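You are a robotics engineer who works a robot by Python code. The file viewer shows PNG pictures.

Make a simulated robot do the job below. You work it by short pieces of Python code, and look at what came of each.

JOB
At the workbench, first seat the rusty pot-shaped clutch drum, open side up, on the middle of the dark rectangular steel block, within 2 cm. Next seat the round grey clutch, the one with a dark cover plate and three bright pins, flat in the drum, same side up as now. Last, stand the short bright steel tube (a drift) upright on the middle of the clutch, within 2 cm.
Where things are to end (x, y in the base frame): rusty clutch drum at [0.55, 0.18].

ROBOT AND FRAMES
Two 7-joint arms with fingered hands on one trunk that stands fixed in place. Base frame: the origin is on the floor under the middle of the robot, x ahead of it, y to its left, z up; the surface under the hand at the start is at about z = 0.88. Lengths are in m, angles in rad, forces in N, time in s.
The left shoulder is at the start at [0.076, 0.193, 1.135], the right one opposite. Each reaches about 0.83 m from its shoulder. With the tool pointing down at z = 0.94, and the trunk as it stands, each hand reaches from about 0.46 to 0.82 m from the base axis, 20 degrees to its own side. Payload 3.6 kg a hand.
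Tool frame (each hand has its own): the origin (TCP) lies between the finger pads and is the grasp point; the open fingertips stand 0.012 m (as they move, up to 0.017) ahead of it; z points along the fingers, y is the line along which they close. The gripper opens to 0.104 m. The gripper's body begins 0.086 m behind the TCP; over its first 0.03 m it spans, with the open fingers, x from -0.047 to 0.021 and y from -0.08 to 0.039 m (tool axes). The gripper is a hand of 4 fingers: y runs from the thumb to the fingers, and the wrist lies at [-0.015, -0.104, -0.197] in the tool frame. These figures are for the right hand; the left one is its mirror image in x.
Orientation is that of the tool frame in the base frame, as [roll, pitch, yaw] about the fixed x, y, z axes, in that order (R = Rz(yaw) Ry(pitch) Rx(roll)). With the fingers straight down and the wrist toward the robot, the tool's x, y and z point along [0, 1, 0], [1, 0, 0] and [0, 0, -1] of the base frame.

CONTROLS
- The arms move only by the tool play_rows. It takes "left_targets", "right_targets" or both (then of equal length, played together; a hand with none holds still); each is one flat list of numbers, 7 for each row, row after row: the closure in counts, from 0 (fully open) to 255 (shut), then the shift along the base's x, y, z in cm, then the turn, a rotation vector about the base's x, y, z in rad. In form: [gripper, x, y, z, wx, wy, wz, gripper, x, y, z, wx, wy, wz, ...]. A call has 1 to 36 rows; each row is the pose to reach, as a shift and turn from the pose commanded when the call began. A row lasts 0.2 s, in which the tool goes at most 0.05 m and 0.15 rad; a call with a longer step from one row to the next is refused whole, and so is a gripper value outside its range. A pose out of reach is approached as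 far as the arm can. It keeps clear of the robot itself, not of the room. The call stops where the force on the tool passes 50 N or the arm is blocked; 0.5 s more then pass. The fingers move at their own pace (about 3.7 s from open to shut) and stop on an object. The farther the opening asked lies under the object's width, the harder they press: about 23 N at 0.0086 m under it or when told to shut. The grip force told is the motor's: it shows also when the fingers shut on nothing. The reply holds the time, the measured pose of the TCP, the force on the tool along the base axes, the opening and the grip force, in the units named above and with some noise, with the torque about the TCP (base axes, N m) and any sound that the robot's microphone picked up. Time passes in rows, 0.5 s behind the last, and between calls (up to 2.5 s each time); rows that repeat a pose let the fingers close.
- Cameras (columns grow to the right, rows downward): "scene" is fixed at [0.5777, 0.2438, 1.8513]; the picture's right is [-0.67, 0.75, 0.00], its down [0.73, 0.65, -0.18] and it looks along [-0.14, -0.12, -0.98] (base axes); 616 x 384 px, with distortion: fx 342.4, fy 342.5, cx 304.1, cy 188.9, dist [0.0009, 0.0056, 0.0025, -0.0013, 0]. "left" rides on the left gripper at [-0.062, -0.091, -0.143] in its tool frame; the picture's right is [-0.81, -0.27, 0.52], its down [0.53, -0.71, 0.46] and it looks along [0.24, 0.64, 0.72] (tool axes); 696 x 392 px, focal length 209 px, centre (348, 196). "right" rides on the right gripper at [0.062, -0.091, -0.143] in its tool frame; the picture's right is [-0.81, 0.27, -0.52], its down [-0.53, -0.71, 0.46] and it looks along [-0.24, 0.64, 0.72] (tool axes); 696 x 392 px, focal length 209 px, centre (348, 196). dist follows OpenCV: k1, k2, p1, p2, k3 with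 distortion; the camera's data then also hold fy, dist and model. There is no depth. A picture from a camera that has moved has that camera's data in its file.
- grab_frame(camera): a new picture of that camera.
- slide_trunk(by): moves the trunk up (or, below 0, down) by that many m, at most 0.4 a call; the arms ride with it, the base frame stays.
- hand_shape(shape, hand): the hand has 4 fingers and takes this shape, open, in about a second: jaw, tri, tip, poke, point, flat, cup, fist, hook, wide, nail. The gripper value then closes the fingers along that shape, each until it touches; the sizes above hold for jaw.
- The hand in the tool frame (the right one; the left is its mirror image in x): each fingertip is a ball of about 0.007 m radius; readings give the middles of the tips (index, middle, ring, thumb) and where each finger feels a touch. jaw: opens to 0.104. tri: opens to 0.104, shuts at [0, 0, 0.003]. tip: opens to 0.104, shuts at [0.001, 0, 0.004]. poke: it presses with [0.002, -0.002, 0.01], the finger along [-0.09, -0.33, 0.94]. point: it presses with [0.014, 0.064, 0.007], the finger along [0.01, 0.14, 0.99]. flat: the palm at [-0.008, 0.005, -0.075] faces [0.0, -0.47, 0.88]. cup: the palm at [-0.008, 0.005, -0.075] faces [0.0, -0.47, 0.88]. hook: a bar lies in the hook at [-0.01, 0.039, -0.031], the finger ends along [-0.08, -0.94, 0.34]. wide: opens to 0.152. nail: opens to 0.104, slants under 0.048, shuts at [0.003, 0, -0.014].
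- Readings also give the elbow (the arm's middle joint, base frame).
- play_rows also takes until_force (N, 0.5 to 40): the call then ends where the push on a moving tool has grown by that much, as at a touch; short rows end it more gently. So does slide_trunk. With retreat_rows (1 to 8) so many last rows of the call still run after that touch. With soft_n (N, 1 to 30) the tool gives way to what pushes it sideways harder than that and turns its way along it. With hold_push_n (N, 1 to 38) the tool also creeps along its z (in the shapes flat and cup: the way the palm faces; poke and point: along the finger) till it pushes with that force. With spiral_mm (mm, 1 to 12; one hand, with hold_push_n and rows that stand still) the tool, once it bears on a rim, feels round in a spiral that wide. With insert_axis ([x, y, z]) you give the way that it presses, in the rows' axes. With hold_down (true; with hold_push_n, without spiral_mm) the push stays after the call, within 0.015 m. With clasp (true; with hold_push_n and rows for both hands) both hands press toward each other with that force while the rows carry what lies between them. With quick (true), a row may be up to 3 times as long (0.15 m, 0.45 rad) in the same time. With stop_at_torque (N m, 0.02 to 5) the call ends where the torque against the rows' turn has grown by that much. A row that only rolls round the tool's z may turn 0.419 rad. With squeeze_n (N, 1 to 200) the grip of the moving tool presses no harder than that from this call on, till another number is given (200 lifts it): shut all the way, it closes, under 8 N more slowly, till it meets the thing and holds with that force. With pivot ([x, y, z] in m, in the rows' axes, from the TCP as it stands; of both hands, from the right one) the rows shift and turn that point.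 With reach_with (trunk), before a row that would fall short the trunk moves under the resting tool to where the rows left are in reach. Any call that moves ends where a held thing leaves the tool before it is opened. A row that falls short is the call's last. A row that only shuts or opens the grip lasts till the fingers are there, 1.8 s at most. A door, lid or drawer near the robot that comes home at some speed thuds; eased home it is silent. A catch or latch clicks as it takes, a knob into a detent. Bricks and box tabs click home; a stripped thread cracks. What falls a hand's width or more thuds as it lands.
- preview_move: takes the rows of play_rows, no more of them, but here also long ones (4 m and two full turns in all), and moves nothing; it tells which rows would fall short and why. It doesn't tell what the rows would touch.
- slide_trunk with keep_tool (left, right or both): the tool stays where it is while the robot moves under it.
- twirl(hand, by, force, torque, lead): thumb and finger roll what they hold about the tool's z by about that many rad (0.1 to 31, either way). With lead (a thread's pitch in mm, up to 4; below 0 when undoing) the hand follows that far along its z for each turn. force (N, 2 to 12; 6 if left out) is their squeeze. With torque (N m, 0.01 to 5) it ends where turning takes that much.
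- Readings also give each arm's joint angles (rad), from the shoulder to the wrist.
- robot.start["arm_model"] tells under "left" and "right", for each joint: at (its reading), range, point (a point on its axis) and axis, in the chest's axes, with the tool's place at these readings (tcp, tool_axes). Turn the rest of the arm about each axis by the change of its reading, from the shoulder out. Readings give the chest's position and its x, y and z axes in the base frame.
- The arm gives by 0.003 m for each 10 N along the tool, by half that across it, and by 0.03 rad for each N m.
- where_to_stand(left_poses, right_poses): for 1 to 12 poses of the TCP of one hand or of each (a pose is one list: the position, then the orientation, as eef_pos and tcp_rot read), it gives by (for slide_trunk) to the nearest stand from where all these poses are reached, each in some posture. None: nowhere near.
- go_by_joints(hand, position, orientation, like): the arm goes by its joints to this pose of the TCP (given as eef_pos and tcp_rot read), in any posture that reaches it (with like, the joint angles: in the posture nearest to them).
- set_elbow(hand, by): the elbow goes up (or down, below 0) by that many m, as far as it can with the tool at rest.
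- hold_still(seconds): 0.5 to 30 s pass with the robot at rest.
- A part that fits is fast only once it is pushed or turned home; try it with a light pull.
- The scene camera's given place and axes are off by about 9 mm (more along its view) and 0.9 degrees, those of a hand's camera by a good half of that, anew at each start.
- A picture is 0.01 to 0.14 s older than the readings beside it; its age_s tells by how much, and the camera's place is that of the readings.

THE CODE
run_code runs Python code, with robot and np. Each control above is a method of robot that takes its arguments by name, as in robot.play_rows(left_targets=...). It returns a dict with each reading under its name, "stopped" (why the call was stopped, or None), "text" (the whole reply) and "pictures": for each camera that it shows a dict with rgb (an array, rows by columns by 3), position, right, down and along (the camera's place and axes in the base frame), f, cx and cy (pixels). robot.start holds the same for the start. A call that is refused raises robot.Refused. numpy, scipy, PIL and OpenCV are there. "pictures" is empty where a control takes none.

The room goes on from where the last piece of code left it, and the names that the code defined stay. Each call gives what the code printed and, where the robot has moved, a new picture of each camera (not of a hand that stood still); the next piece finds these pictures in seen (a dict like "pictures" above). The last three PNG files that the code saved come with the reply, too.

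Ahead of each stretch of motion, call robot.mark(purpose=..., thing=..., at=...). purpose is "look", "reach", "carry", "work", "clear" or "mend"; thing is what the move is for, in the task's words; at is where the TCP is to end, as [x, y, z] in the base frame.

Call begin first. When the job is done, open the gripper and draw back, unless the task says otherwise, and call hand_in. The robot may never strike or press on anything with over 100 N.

Request:
begin()

```text
The code runs in /workdir/runs/start0.
time: 0.0
left_eef_pos: [0.4154, 0.4082, 1.1122]
left_tcp_rot: [-3.141, 0.001, 1.57]
left_contact_force: [-0.1, -0.5, 1.0]
left_moment: [0.0, 0.04, -0.03]
left_finger_gap: 0.1036
left_gripper_force: 0.1
left_shape: jaw
left_fingertips: [[-0.0052, 0.0579, 0.0025], [0.0107, 0.0588, 0.0043], [0.0282, 0.0595, 0.0], [-0.0008, -0.0593, 0.0018]]
left_joint angles: [0.639, 1.485, 0.59, 2.007, 1.524, -1.646, 0.389]
left_elbow: [0.1032, 0.5065, 1.1266]
right_eef_pos: [0.5966, -0.019, 1.1809]
right_tcp_rot: [-3.141, -0.001, 1.571]
right_contact_force: [1.4, 0.9, 0.0]
right_moment: [0.0, -0.01, 0.01]
right_finger_gap: 0.1036
right_gripper_force: 0.0
right_shape: jaw
right_fingertips: [[0.0065, 0.0576, 0.0033], [-0.0105, 0.0583, 0.0043], [-0.0276, 0.0586, 0.0005], [0.0002, -0.0586, 0.0021]]
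right_joint angles: [2.538, 0.312, -1.414, 1.337, -1.789, 1.613, -2.136]
right_elbow: [0.3516, -0.2588, 1.2673]
trunk travel left (down, up): [-0.368, 0.168]
chest position: [0.0583, 0.0002, 1.1448]
chest axes: [[0.8612, -0.0004, -0.5082], [0.0004, 1.0, 0.0], [0.5082, -0.0002, 0.8612]]
at 0 s; pictures: scene, right, left
```

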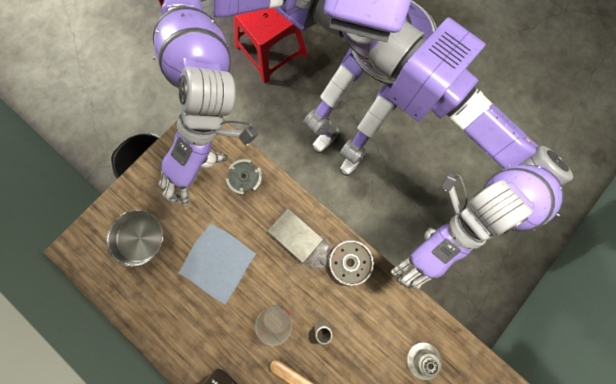

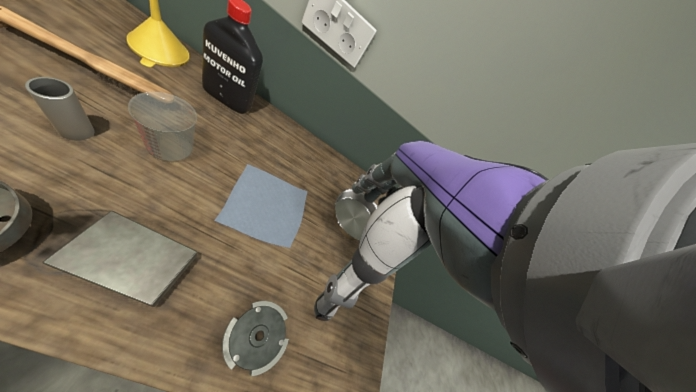

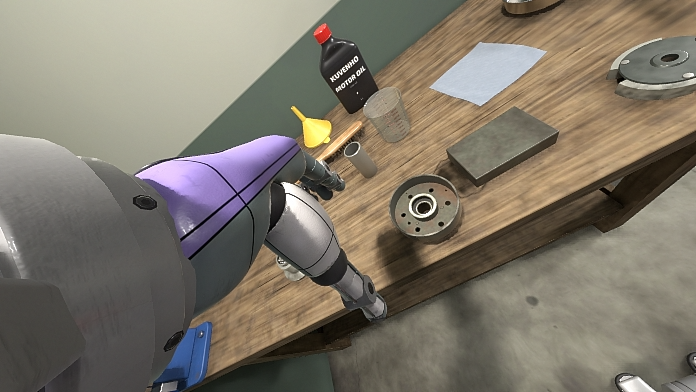

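```python
import cv2, json
from PIL import Image
S=robot.start
print(S.keys())
P=S['pictures']
for k,p in P.items():
    print(k,{a:(b if a!='rgb' else b.shape) for a,b in p.items()})
print(S['arm_model'])
def crop(p,box,sc,name):
    im=Image.fromarray(p['rgb']).crop(box)
    im=im.resize((im.width*sc,im.height*sc),Image.BICUBIC); im.save(name)
crop(P['scene'],(200,140,460,384),5,'a.png')
crop(P['right'],(0,50,340,392),4,'b.png')
crop(P['left'],(320,20,696,270),4,'c.png')
```

```text
dict_keys(['stopped', 'text', 'time', 'left_eef_pos', 'left_tcp_rot', 'left_contact_force', 'left_moment', 'left_finger_gap', 'left_gripper_force', 'left_shape', 'left_fingertips', 'left_joint angles', 'left_elbow', 'right_eef_pos', 'right_tcp_rot', 'right_contact_force', 'right_moment', 'right_finger_gap', 'right_gripper_force', 'right_shape', 'right_fingertips', 'right_joint angles', 'right_elbow', 'trunk travel left (down, up)', 'chest position', 'chest axes', 'pictures', 'arm_model'])
scene {'position': array([0.5777, 0.2438, 1.8513]), 'right': array([-0.6661,  0.7459,  0.    ]), 'down': array([ 0.7333,  0.6549, -0.1825]), 'along': array([-0.1361, -0.1215, -0.9832]), 'f': 342.4, 'cx': 304.1, 'cy': 188.9, 'fy': 342.5, 'dist': array([ 0.0009,  0.0056,  0.0025, -0.0013,  0.    ]), 'model': 'radial', 'age_s': 0.074, 'rgb': (384, 616, 3)}
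right {'position': array([0.5048, 0.0435, 1.3248]), 'right': array([ 0.2753, -0.8104,  0.5172]), 'down': array([-0.7133, -0.5328, -0.4551]), 'along': array([ 0.6444, -0.2436, -0.7248]), 'f': 209.2, 'cx': 348.0, 'cy': 196.0, 'age_s': 0.028, 'rgb': (392, 696, 3)}
left {'position': array([0.3249, 0.3457, 1.2557]), 'right': array([-0.2748, -0.8098, -0.5183]), 'down': array([-0.714 ,  0.5329, -0.4541]), 'along': array([ 0.644 ,  0.2453, -0.7247]), 'f': 209.2, 'cx': 348.0, 'cy': 196.0, 'age_s': 0.018, 'rgb': (392, 696, 3)}
{'left': {'at': [0.63914, 1.48562, 0.5901, 2.00748, 1.52437, -1.64567, 0.39008], 'range': [[-1.15192, 2.96706], [-0.40143, 2.56563], [-2.56563, 2.56563], [0.03491, 2.51327], [-2.86234, 2.86234], [-2.00713, 2.00713], [-3.00197, 3.00197]], 'point': [[0.02, 0.1246, 0.0], [0.02, 0.1926, 0.0], [0.0247, 0.2859, -0.0064], [0.0456, 0.5049, 0.0061], [0.0772, 0.4969, 0.0971], [0.1327, 0.4228, 0.2697], [0.1835, 0.4228, 0.2487]], 'axis': [[0.0, -1.0, 0.0], [0.8027, 0.0, 0.5964], [-0.0507, -0.9964, 0.0683], [0.9404, -0.0707, -0.3327], [-0.2833, 0.3785, -0.8812], [-0.1443, -0.9252, -0.351], [-0.9243, -0.0006, 0.3817]], 'slides': [False, False, False, False, False, False, False], 'tcp': [0.3229, 0.4079, 0.153], 'tool_axes': [[-0.0008, 1.0, -0.0004], [0.8611, 0.0009, 0.5085], [0.5085, 0.0001, -0.8611]]}, 'right': {'at': [2.53736, 0.31189, -1.41284, 1.33675, -1.78879, 1.61199, -2.13681], 'range': [[-1.15192, 2.96706], [-0.40143, 2.56563], [-2.56563, 2.56563], [0.03491, 2.51327], [-2.86234, 2.86234], [-2.00713, 2.00713], [-3.00197, 3.00197]], 'point': [[0.02, -0.1246, 0.0], [0.02, -0.1926, 0.0], [0.0706, -0.2213, 0.0733], [0.19, -0.2609, 0.2542], [0.2204, -0.1983, 0.3213], [0.2531, -0.0332, 0.4214], [0.3039, -0.0332, 0.4004]], 'axis': [[0.0, -1.0, 0.0], [0.8229, 0.0, -0.5681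], [0.5407, -0.3069, 0.7832], [-0.8401, -0.1497, 0.5214], [0.167, 0.8432, 0.5111], [-0.3222, 0.5366, -0.7799], [0.9242, -0.0003, -0.382]], 'slides': [False, False, False, False, False, False, False], 'tcp': [0.4433, -0.0182, 0.3046], 'tool_axes': [[0.0004, 1.0, 0.0002], [0.8612, -0.0004, 0.5082], [0.5082, -0.0001, -0.8612]]}}
at 0 s; pictures: a.png, b.png, c.png
```

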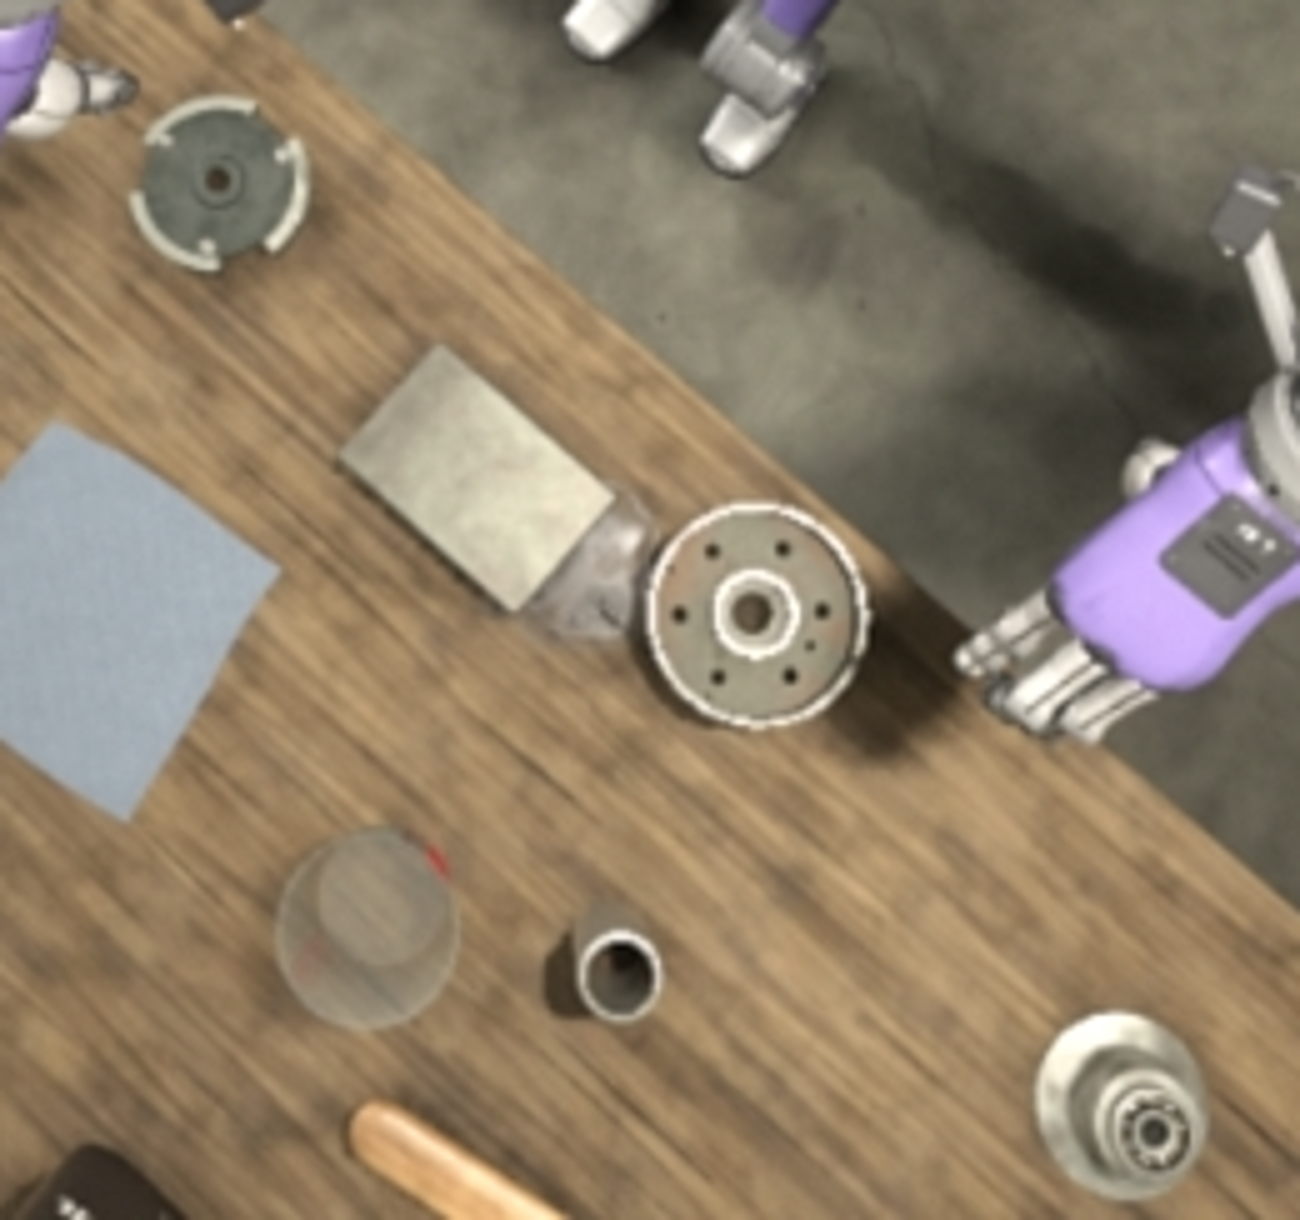

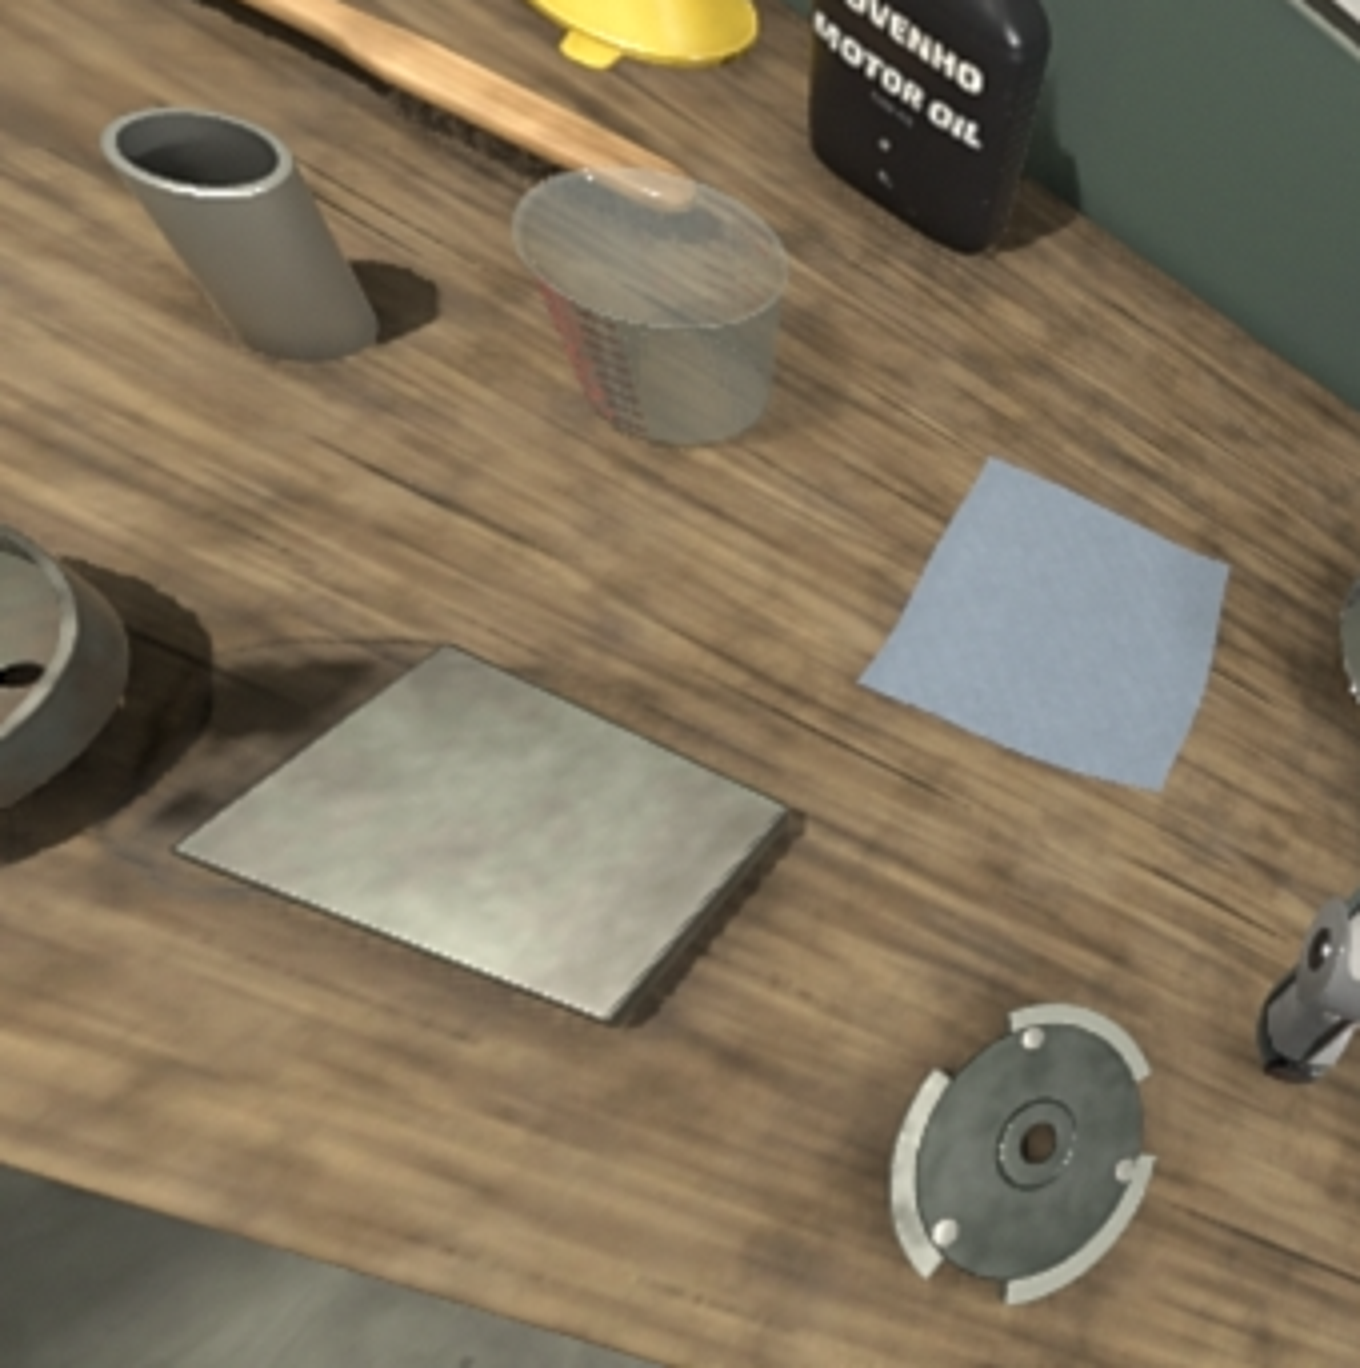

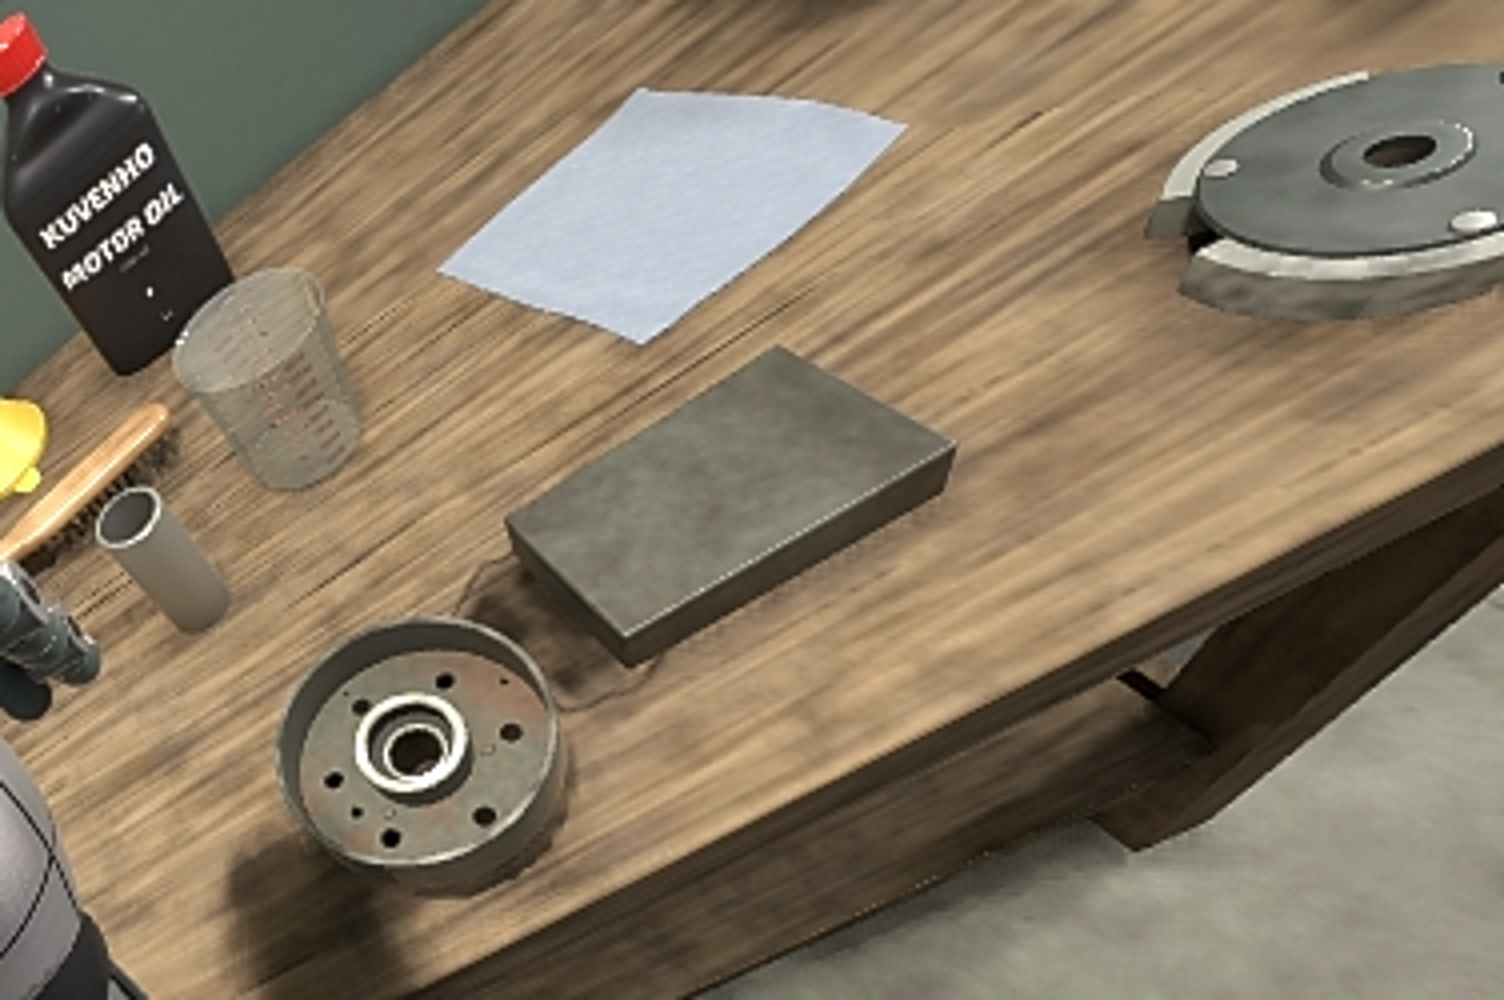

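```python
from scipy.optimize import least_squares
from scipy.spatial.transform import Rotation as Rot
def ray(p,uv):
    uv=np.array(uv,float)
    x=(uv[0]-p['cx'])/p['f']; y=(uv[1]-p['cy'])/p.get('fy',p['f'])
    if 'dist' in p:
        K=np.array([[p['f'],0,p['cx']],[0,p['fy'],p['cy']],[0,0,1]])
        x,y=cv2.undistortPoints(uv.reshape(1,1,2),K,np.array(p['dist']))[0,0]
    d=x*np.array(p['right'])+y*np.array(p['down'])+np.array(p['along'])
    return np.array(p['position']),d/np.linalg.norm(d)
def onz(p,uv,z):
    o,d=ray(p,uv); return o+d*(z-o[2])/d[2]
def proj(p,X):
    X=np.atleast_2d(X)-p['position']
    z=X@p['along']; x=X@p['right']/z; y=X@p['down']/z
    if 'dist' in p:
        k1,k2,p1,p2,k3=p['dist']; r2=x*x+y*y; s=1+k1*r2+k2*r2*r2
        x,y=x*s+2*p1*x*y+p2*(r2+2*x*x), y*s+p1*(r2+2*y*y)+2*p2*x*y
    return np.stack([p['cx']+p['f']*x,p['cy']+p.get('fy',p['f'])*y],1)
def tri(obs):
    A=np.zeros((3,3));b=np.zeros(3)
    for p,uv in obs:
        o,d=ray(p,uv);M=np.eye(3)-np.outer(d,d);A+=M;b+=M@o
    X=np.linalg.solve(A,b)
    return X,[np.round(proj(p,X)[0]-uv,1) for p,uv in obs]
sa=lambda x,y:(200+x/5,140+y/5)
rb=lambda x,y:(x/4,50+y/4)
lc=lambda x,y:(320+x/4,20+y/4)
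F={'A':dict(scene=sa(441,345),right=rb(608,1021),left=lc(955,442)),
'B':dict(scene=sa(614,496),right=rb(175,851),left=lc(625,637)),
'C':dict(scene=sa(513,611),right=rb(447,646),left=lc(505,520)),
'D':dict(scene=sa(340,458),right=rb(789,811),left=lc(780,346)),
'cl1':dict(scene=sa(60,421),right=rb(1162,790),left=lc(908,126)),
'cl2':dict(scene=sa(281,570),right=rb(860,683),left=lc(642,345)),
'cl3':dict(scene=sa(128,823),right=rb(991,457),left=lc(438,271)),
'tube':dict(scene=sa(620,975),right=rb(198,151),left=lc(130,516)),
'clutch':dict(scene=sa(218,180),right=rb(1038,1143),left=lc(1399,151)),
'hub':dict(scene=sa(756,613),left=lc(411,741)),
'pin1':dict(scene=sa(207,246),right=rb(1032,1038),left=lc(1221,167)),
'pin2':dict(scene=sa(284,153),right=rb(945,1232),left=lc(1474,220)),
'pin3':dict(scene=sa(163,139),right=rb(1126,1169)),
}
for k,v in F.items():
    X,e=tri([(P[c],uv) for c,uv in v.items()]); print(k,X.round(4),e)
crop(P['left'],(375,160,480,260),12,'a.png')
crop(P['scene'],(320,230,385,295),16,'b.png')
crop(P['left'],(596,20,696,115),12,'c.png')
```

```text
A [0.5127 0.1192 0.9047] [array([-1.9, -4.5]), array([-2.6, -4.9]), array([-5.5,  3. ])]
B [0.5128 0.2484 0.8993] [array([-1.8, -3.4]), array([-0.5, -4.2]), array([-3.6,  2.5])]
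C [0.5973 0.2486 0.9001] [array([-2., -3.]), array([-1.2, -3.6]), array([-2.1,  2.7])]
D [0.5966 0.1186 0.9022] [array([-2.3, -4.6]), array([-2.4, -4.4]), array([-4.1,  3.4])]
cl1 [ 0.6868 -0.0168  0.8811] [array([-2.2, -4.7]), array([-2.7, -3.4]), array([-3.6,  2.8])]
cl2 [0.6655 0.1344 0.8762] [array([-2.2, -4.1]), array([-1.5, -3.6]), array([-2.9,  3. ])]
cl3 [0.8209 0.1634 0.873 ] [array([-2.8, -4.2]), array([-1.4, -3.2]), array([-2.1,  3.1])]
tube [0.6929 0.4025 0.9601] [array([-3. , -2.7]), array([-1.8, -3.7]), array([-1.8,  2.8])]
clutch [ 0.5258 -0.0362  0.9055] [array([-1. , -4.3]), array([-2.5, -4.2]), array([-7. ,  2.4])]
hub [0.5121 0.3464 0.9213] [array([-1.9, -2.6]), array([-4.9,  1.4])]
pin1 [ 0.5577 -0.015   0.9043] [array([-1.1, -4.3]), array([-2.1, -4. ]), array([-5.7,  2.6])]
pin2 [ 0.4905 -0.0189  0.906 ] [array([-1.2, -4. ]), array([-3.1, -3.9]), array([-7.4,  2.2])]
pin3 [ 0.5311 -0.1232  0.7449] [array([-1.5, -0.7]), array([-2.5, -0. ])]
at 0 s; pictures: a.png, b.png, c.png
```

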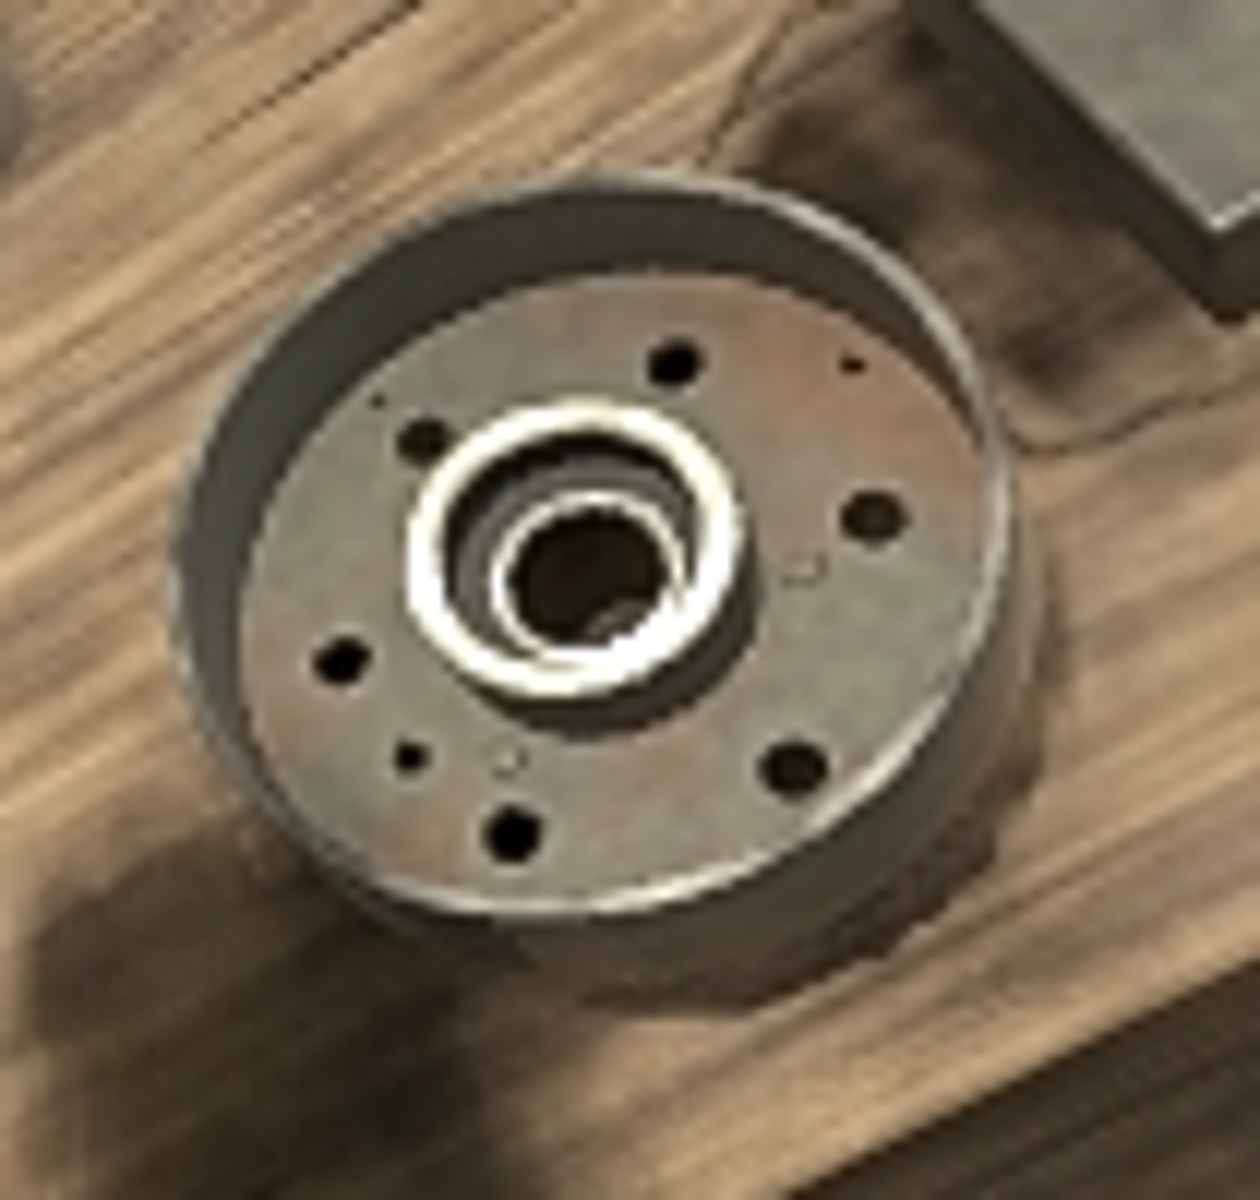

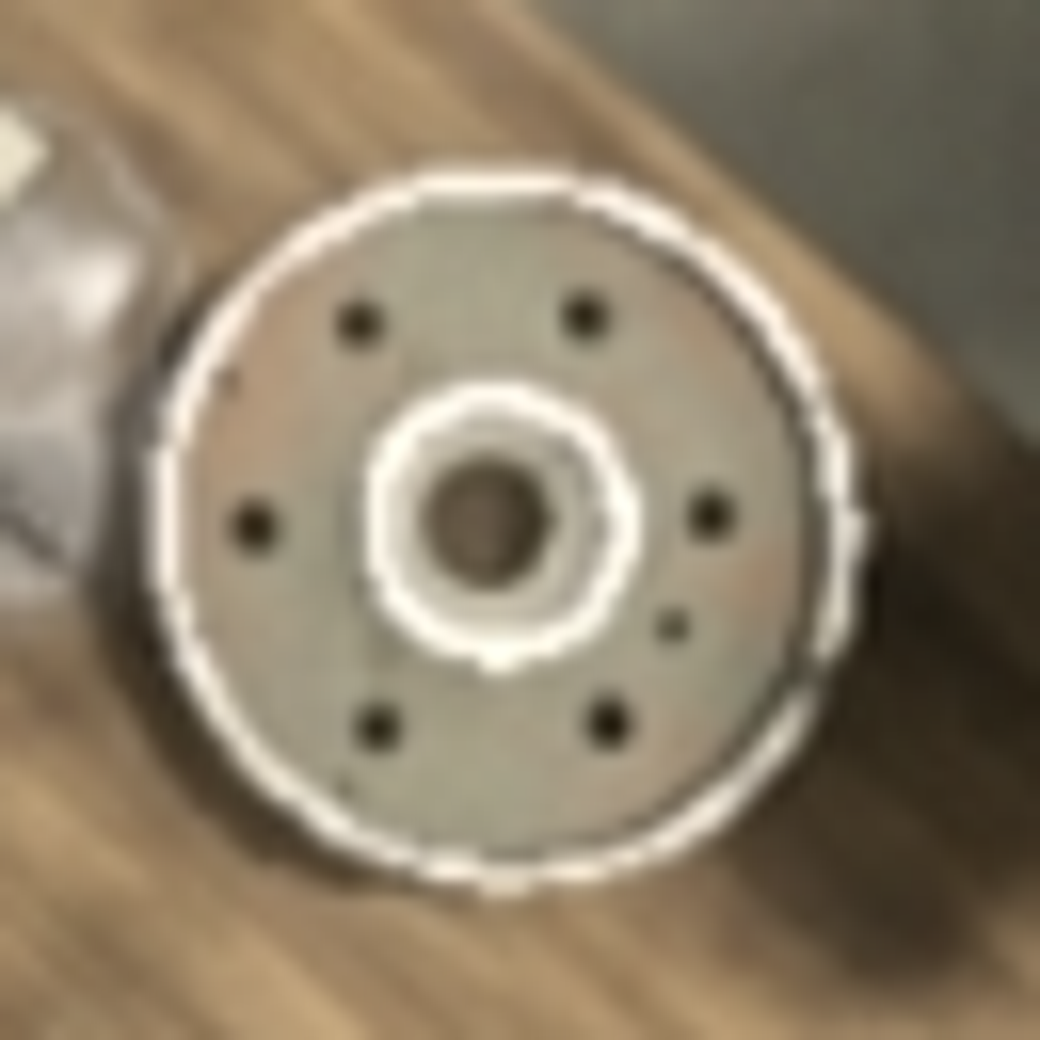

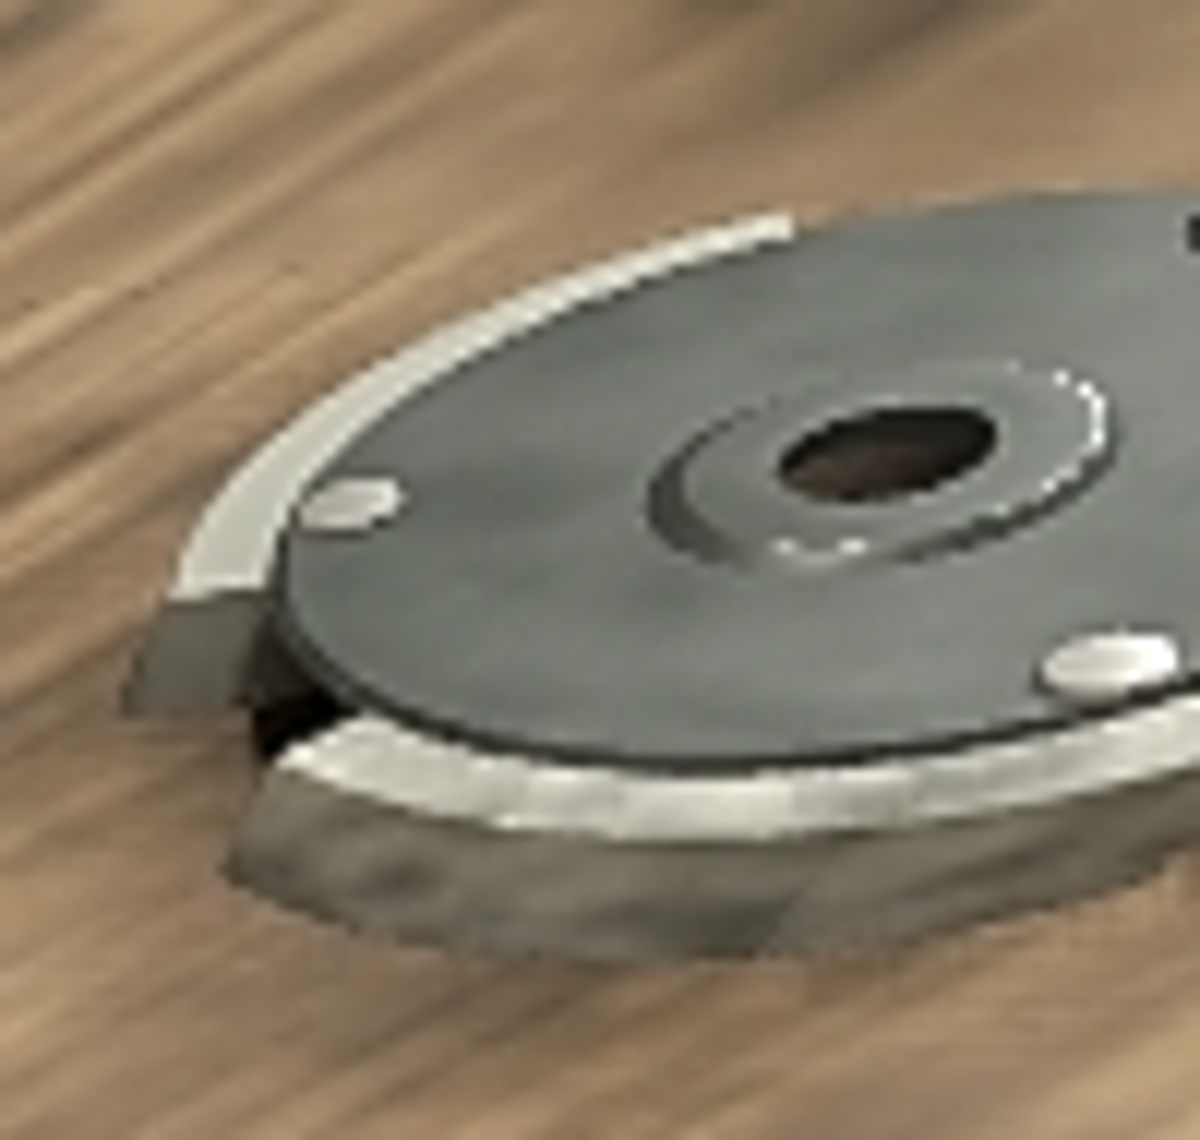

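```python
sb=lambda x,y:(320+x/16,230+y/16)
la=lambda x,y:(375+x/12,160+y/12)
l2=lambda x,y:(596+x/12,20+y/12)
F.pop('pin3')
for n,s,l in [('h1',(359,323),(873,517)),('h2',(585,316),(794,770)),('h3',(710,515),(513,833)),('h4',(607,721),(341,661)),('h5',(378,727),(425,441)),('h6',(254,526),(675,363)),('s1',(672,626),(409,757)),('s2',(229,382),(851,364))]:
    F[n]=dict(scene=sb(*s),left=la(*l))
F['hub']=dict(scene=sb(500,524),left=la(574,547))
F['sh1']=dict(scene=sa(219,268),right=rb(1010,1014),left=l2(168,600))
F['sh2']=dict(scene=sa(275,251),right=rb(935,1069),left=l2(272,765))
F['sh1b']=dict(left=l2(120,715)); F['sh2b']=dict(left=l2(222,875))
F['Ab']=dict(left=lc(944,488)); F['Bb']=dict(left=lc(627,668))
def adj(p,d):
    M=np.stack([p['right'],p['down'],p['along']],1); U,_,Vt=np.linalg.svd(M); M=U@Vt
    q=dict(p); q['position']=np.array(p['position'])+M@d[:3]
    M2=M@Rot.from_rotvec(d[3:]).as_matrix()
    q['right'],q['down'],q['along']=M2.T
    return q
names=list(F)
X0=[]
for k in names:
    if len(F[k])>1: X0.append(tri([(P[c],uv) for c,uv in F[k].items()])[0])
    else: X0.append(onz(P['left'],F[k]['left'],0.88))
cams=['scene','right','left']
def res(v):
    D={c:v[6*i:6*i+6] for i,c in enumerate(cams)}; zt=v[18]
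    X=dict(zip(names,v[19:].reshape(-1,3)))
    Q={c:adj(P[c],D[c]) for c in cams}
    r=[]
    for k in names:
        for c,uv in F[k].items(): r+=list((proj(Q[c],X[k])[0]-uv)/0.35)
    for c in cams:
        s=1 if c=='scene' else .55
        r+=list(D[c][:3]/(0.006*s))+list(D[c][3:]/(0.01*s))
    for g in (['A','B','C','D'],['h1','h2','h3','h4','h5','h6','s1','s2'],['pin1','pin2'],['sh1','sh2']):
        z=np.array([X[k][2] for k in g]); r+=list((z-z.mean())/0.0003)
    for k in ['cl1','cl2','cl3']: r.append((X[k][2]-zt-0.001)/0.001)
    for k in ['A','B','sh1','sh2']:
        r+=list((X[k][:2]-X[k+'b'][:2])/0.0003)
    for k in ['Ab','Bb']: r.append((X[k][2]-zt)/0.0005)
    r.append((zt-0.88)/0.004)
    c=(X['A']+X['B']+X['C']+X['D'])/4
    r+=list((c[:2]-[0.55,0.18])/0.004)
    return np.array(r)
sol=least_squares(res,np.r_[np.zeros(18),0.88,np.ravel(X0)])
v=sol.x; print(sol.cost, v[:18].reshape(3,6).round(4), v[18])
D={c:v[6*i:6*i+6] for i,c in enumerate(cams)}
Q={c:adj(P[c],D[c]) for c in cams}
X=dict(zip(names,v[19:].reshape(-1,3)))
for k in names: print(k,X[k].round(4),[np.round(proj(Q[c],X[k])[0]-uv,1) for c,uv in F[k].items()])
cov=np.linalg.inv(sol.jac.T@sol.jac); print(np.sqrt(np.diag(cov))[:25].round(4))
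```

```text
28.326031916017456 [[-0.0022 -0.0064  0.      0.0093 -0.0033  0.0077]
 [-0.0007 -0.0025 -0.0024  0.0036 -0.0006 -0.0019]
 [ 0.0017  0.0008  0.0017  0.0005 -0.0023  0.0031]] 0.8794505260587022
A [0.5097 0.1151 0.906 ] [array([-0.2, -0.7]), array([ 0.1, -0.1]), array([0.1, 0.3])]
B [0.5093 0.2448 0.9059] [array([0.5, 0.1]), array([ 0., -0.]), array([-0.2, -0.1])]
C [0.5932 0.2447 0.906 ] [array([0.4, 0.7]), array([0.1, 0.1]), array([0.4, 0. ])]
D [0.5931 0.1148 0.9058] [array([-0.4, -0.7]), array([-0.3, -0.5]), array([ 0., -0.])]
cl1 [ 0.685  -0.0216  0.8804] [array([-0.8, -0.1]), array([-0.7, -0. ]), array([ 0.1, -0. ])]
cl2 [0.6613 0.1308 0.8805] [array([ 0.1, -0.1]), array([ 0.1, -0.2]), array([0.1, 0.1])]
cl3 [0.8141 0.1594 0.8799] [array([-0. , -0.4]), array([ 0. , -0.3]), array([-0.1,  0. ])]
tube [0.6862 0.3949 0.9679] [array([-0.1, -0. ]), array([-0. ,  0.2]), array([-0.3, -0.1])]
clutch [ 0.5236 -0.0418  0.9016] [array([0.2, 0.1]), array([0.1, 0.1]), array([-0., -0.])]
hub [0.5079 0.3394 0.9221] [array([-0.3, -0.3]), array([-0.2,  0.1])]
pin1 [ 0.5555 -0.0198  0.9018] [array([0.3, 0.2]), array([0.2, 0.1]), array([-0.,  0.])]
pin2 [ 0.4884 -0.0244  0.9018] [array([-0.1,  0.4]), array([0. , 0.3]), array([-0.1, -0.1])]
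h1 [0.4971 0.3029 0.906 ] [array([0., 0.]), array([ 0., -0.])]
h2 [0.4707 0.3312 0.906 ] [array([0.1, 0. ]), array([ 0. , -0.1])]
h3 [0.4823 0.3678 0.906 ] [array([ 0., -0.]), array([-0., -0.])]
h4 [0.5199 0.3765 0.906 ] [array([0.1, 0.1]), array([ 0.1, -0. ])]
h5 [0.5459 0.3482 0.906 ] [array([0., 0.]), array([ 0., -0.])]
h6 [0.5347 0.3114 0.906 ] [array([0. , 0.1]), array([0., 0.])]
s1 [0.5005 0.3749 0.906 ] [array([0.1, 0.1]), array([ 0.1, -0.1])]
s2 [0.5194 0.2923 0.906 ] [array([-0.1, -0. ]), array([-0. ,  0.1])]
sh1 [ 0.5611 -0.0073  0.8954] [array([0.2, 0.5]), array([ 0.1, -0. ]), array([0.2, 0.1])]
sh2 [0.533  0.0087 0.8953] [array([-0.1,  0.2]), array([-0.1,  0.3]), array([ 0.1, -0.1])]
sh1b [ 0.5611 -0.0073  0.8782] [array([0., 0.])]
sh2b [0.5329 0.0086 0.8786] [array([-0.2, -0.1])]
Ab [0.5095 0.1149 0.8796] [array([-0.4,  0.1])]
Bb [0.5094 0.245  0.8794] [array([ 0.4, -0.1])]
[0.0045 0.0048 0.0043 0.0052 0.0049 0.0039 0.0024 0.0023 0.0021 0.0039
 0.0039 0.0037 0.0022 0.0024 0.0022 0.0035 0.0034 0.0034 0.0031 0.0022
 0.0023 0.003  0.0022 0.0022 0.003 ]
at 0 s; pictures: none, as the robot has not moved
```

```python
def fitcirc(obs,z0,zfix=None,cfix=None):
    def r(v):
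        z=v[2] if zfix is None else zfix
        c=v[:2] if cfix is None else np.array(cfix)
        return [np.linalg.norm(onz(p,uv,z)[:2]-c)-v[3] for p,uv in obs]
    pts=np.array([onz(p,uv,z0) for p,uv in obs])
    s=least_squares(r,np.r_[pts.mean(0),0.04]); return s.x.round(4),np.abs(s.fun).max().round(4)
rimL=[(170,570),(215,385),(350,245),(500,185),(640,168),(800,200),(930,290),(1012,470),(980,650),(870,795),(720,885),(540,917),(380,885),(250,790)]
rimS=[(500,168),(750,275),(857,520),(750,790),(500,886),(250,785),(148,520),(250,275)]
print('rim',fitcirc([(Q['left'],la(*a)) for a in rimL]+[(Q['scene'],sb(*a)) for a in rimS],0.93))
print('rim L',fitcirc([(Q['left'],la(*a)) for a in rimL],0.93,cfix=[0.5084,0.3397]))
flo=[(243,630),(290,480),(400,360),(540,290),(680,270),(850,310),(960,420),(275,770)]
print('floor',fitcirc([(Q['left'],la(*a)) for a in flo],0.9,cfix=[0.5084,0.3397]))
hub=[(405,560),(460,440),(590,398),(700,435),(743,530),(690,645),(555,697),(450,660)]
print('hub',fitcirc([(Q['left'],la(*a)) for a in hub],0.9,cfix=[0.5084,0.3397]))
cl=[(1010,1014),(1060,1003),(1120,1023),(1151,1072),(1155,1157),(1125,1230),(1070,1286),(1007,1304),(927,1278),(895,1215),(895,1150),(935,1069)]
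print('clutch',fitcirc([(Q['right'],rb(*a)) for a in cl],0.8954,zfix=0.8954))
for a in [(1010,1014),(1151,1072),(1155,1157),(1007,1304),(927,1278),(935,1069)]:
    x=onz(Q['right'],rb(*a),0.8954)-X['clutch']; print(np.degrees(np.arctan2(x[1],x[0])).round(),np.hypot(*x[:2]).round(4))
cov_=[(285,570),(350,690),(520,750),(720,765),(950,745),(1180,680),(420,410),(600,300),(800,235),(1100,190)]
print('cover',fitcirc([(Q['left'],l2(*a)) for a in cov_],0.9,cfix=X['clutch'][:2]))
tb=[(102,145),(130,115),(190,108),(260,126),(294,165),(265,192),(210,196),(135,178)]
print('tube',fitcirc([(Q['right'],rb(*a)) for a in tb],0.968,zfix=0.968))
print('tube bottom',fitcirc([(Q['right'],rb(*a)) for a in [(245,340),(300,359),(350,352),(377,330)]],0.88,cfix=X['tube'][:2]))
def overlay(p,circs,box,sc,name,pts=()):
    im=np.array(Image.fromarray(p['rgb']).crop(box).resize(((box[2]-box[0])*sc,(box[3]-box[1])*sc),Image.BICUBIC))
    t=np.linspace(0,2*np.pi,90)
    for (x,y,z,r) in circs:
        uv=(proj(p,np.stack([x+r*np.cos(t),y+r*np.sin(t),z+0*t],1))-box[:2])*sc
        for u in uv: cv2.circle(im,(int(u[0]),int(u[1])),2,(0,255,0),-1)
    for a in pts:
        u=(proj(p,np.array(a))[0]-box[:2])*sc; cv2.circle(im,(int(u[0]),int(u[1])),4,(255,0,0),-1)
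    Image.fromarray(im).save(name)
overlay(Q['left'],[(0.5084,0.3397,0.902,0.061),(0.5084,0.3397,0.88,0.061)],(375,160,480,260),12,'a.png')
overlay(Q['right'],[(0.5084,0.3397,0.902,0.061),(0.5084,0.3397,0.88,0.061)],(0,165,80,275),12,'b.png')
```

```text
rim (array([0.5087, 0.3395, 0.9312, 0.0575]), np.float64(0.0015))
rim L (array([ 0.5069, -5.2238,  0.9317,  0.0572]), np.float64(0.0015))
floor (array([0.5405, 8.058 , 0.9049, 0.0545]), np.float64(0.0014))
hub (array([  0.5207, -13.8869,   0.9232,   0.0234]), np.float64(0.0006))
clutch (array([ 0.5239, -0.0423,  0.9275,  0.0517]), np.float64(0.001))
43.0 0.051
-41.0 0.0517
-78.0 0.0517
-160.0 0.0511
163.0 0.0508
79.0 0.0515
cover (array([ 0.5297, 13.5622,  0.8985,  0.0429]), np.float64(0.0023))
tube (array([0.6869, 0.3942, 0.968 , 0.0205]), np.float64(0.0003))
tube bottom (array([0.6809, 1.5617, 0.88  , 0.0193]), np.float64(0.0011))
at 0 s; pictures: a.png, b.png
```

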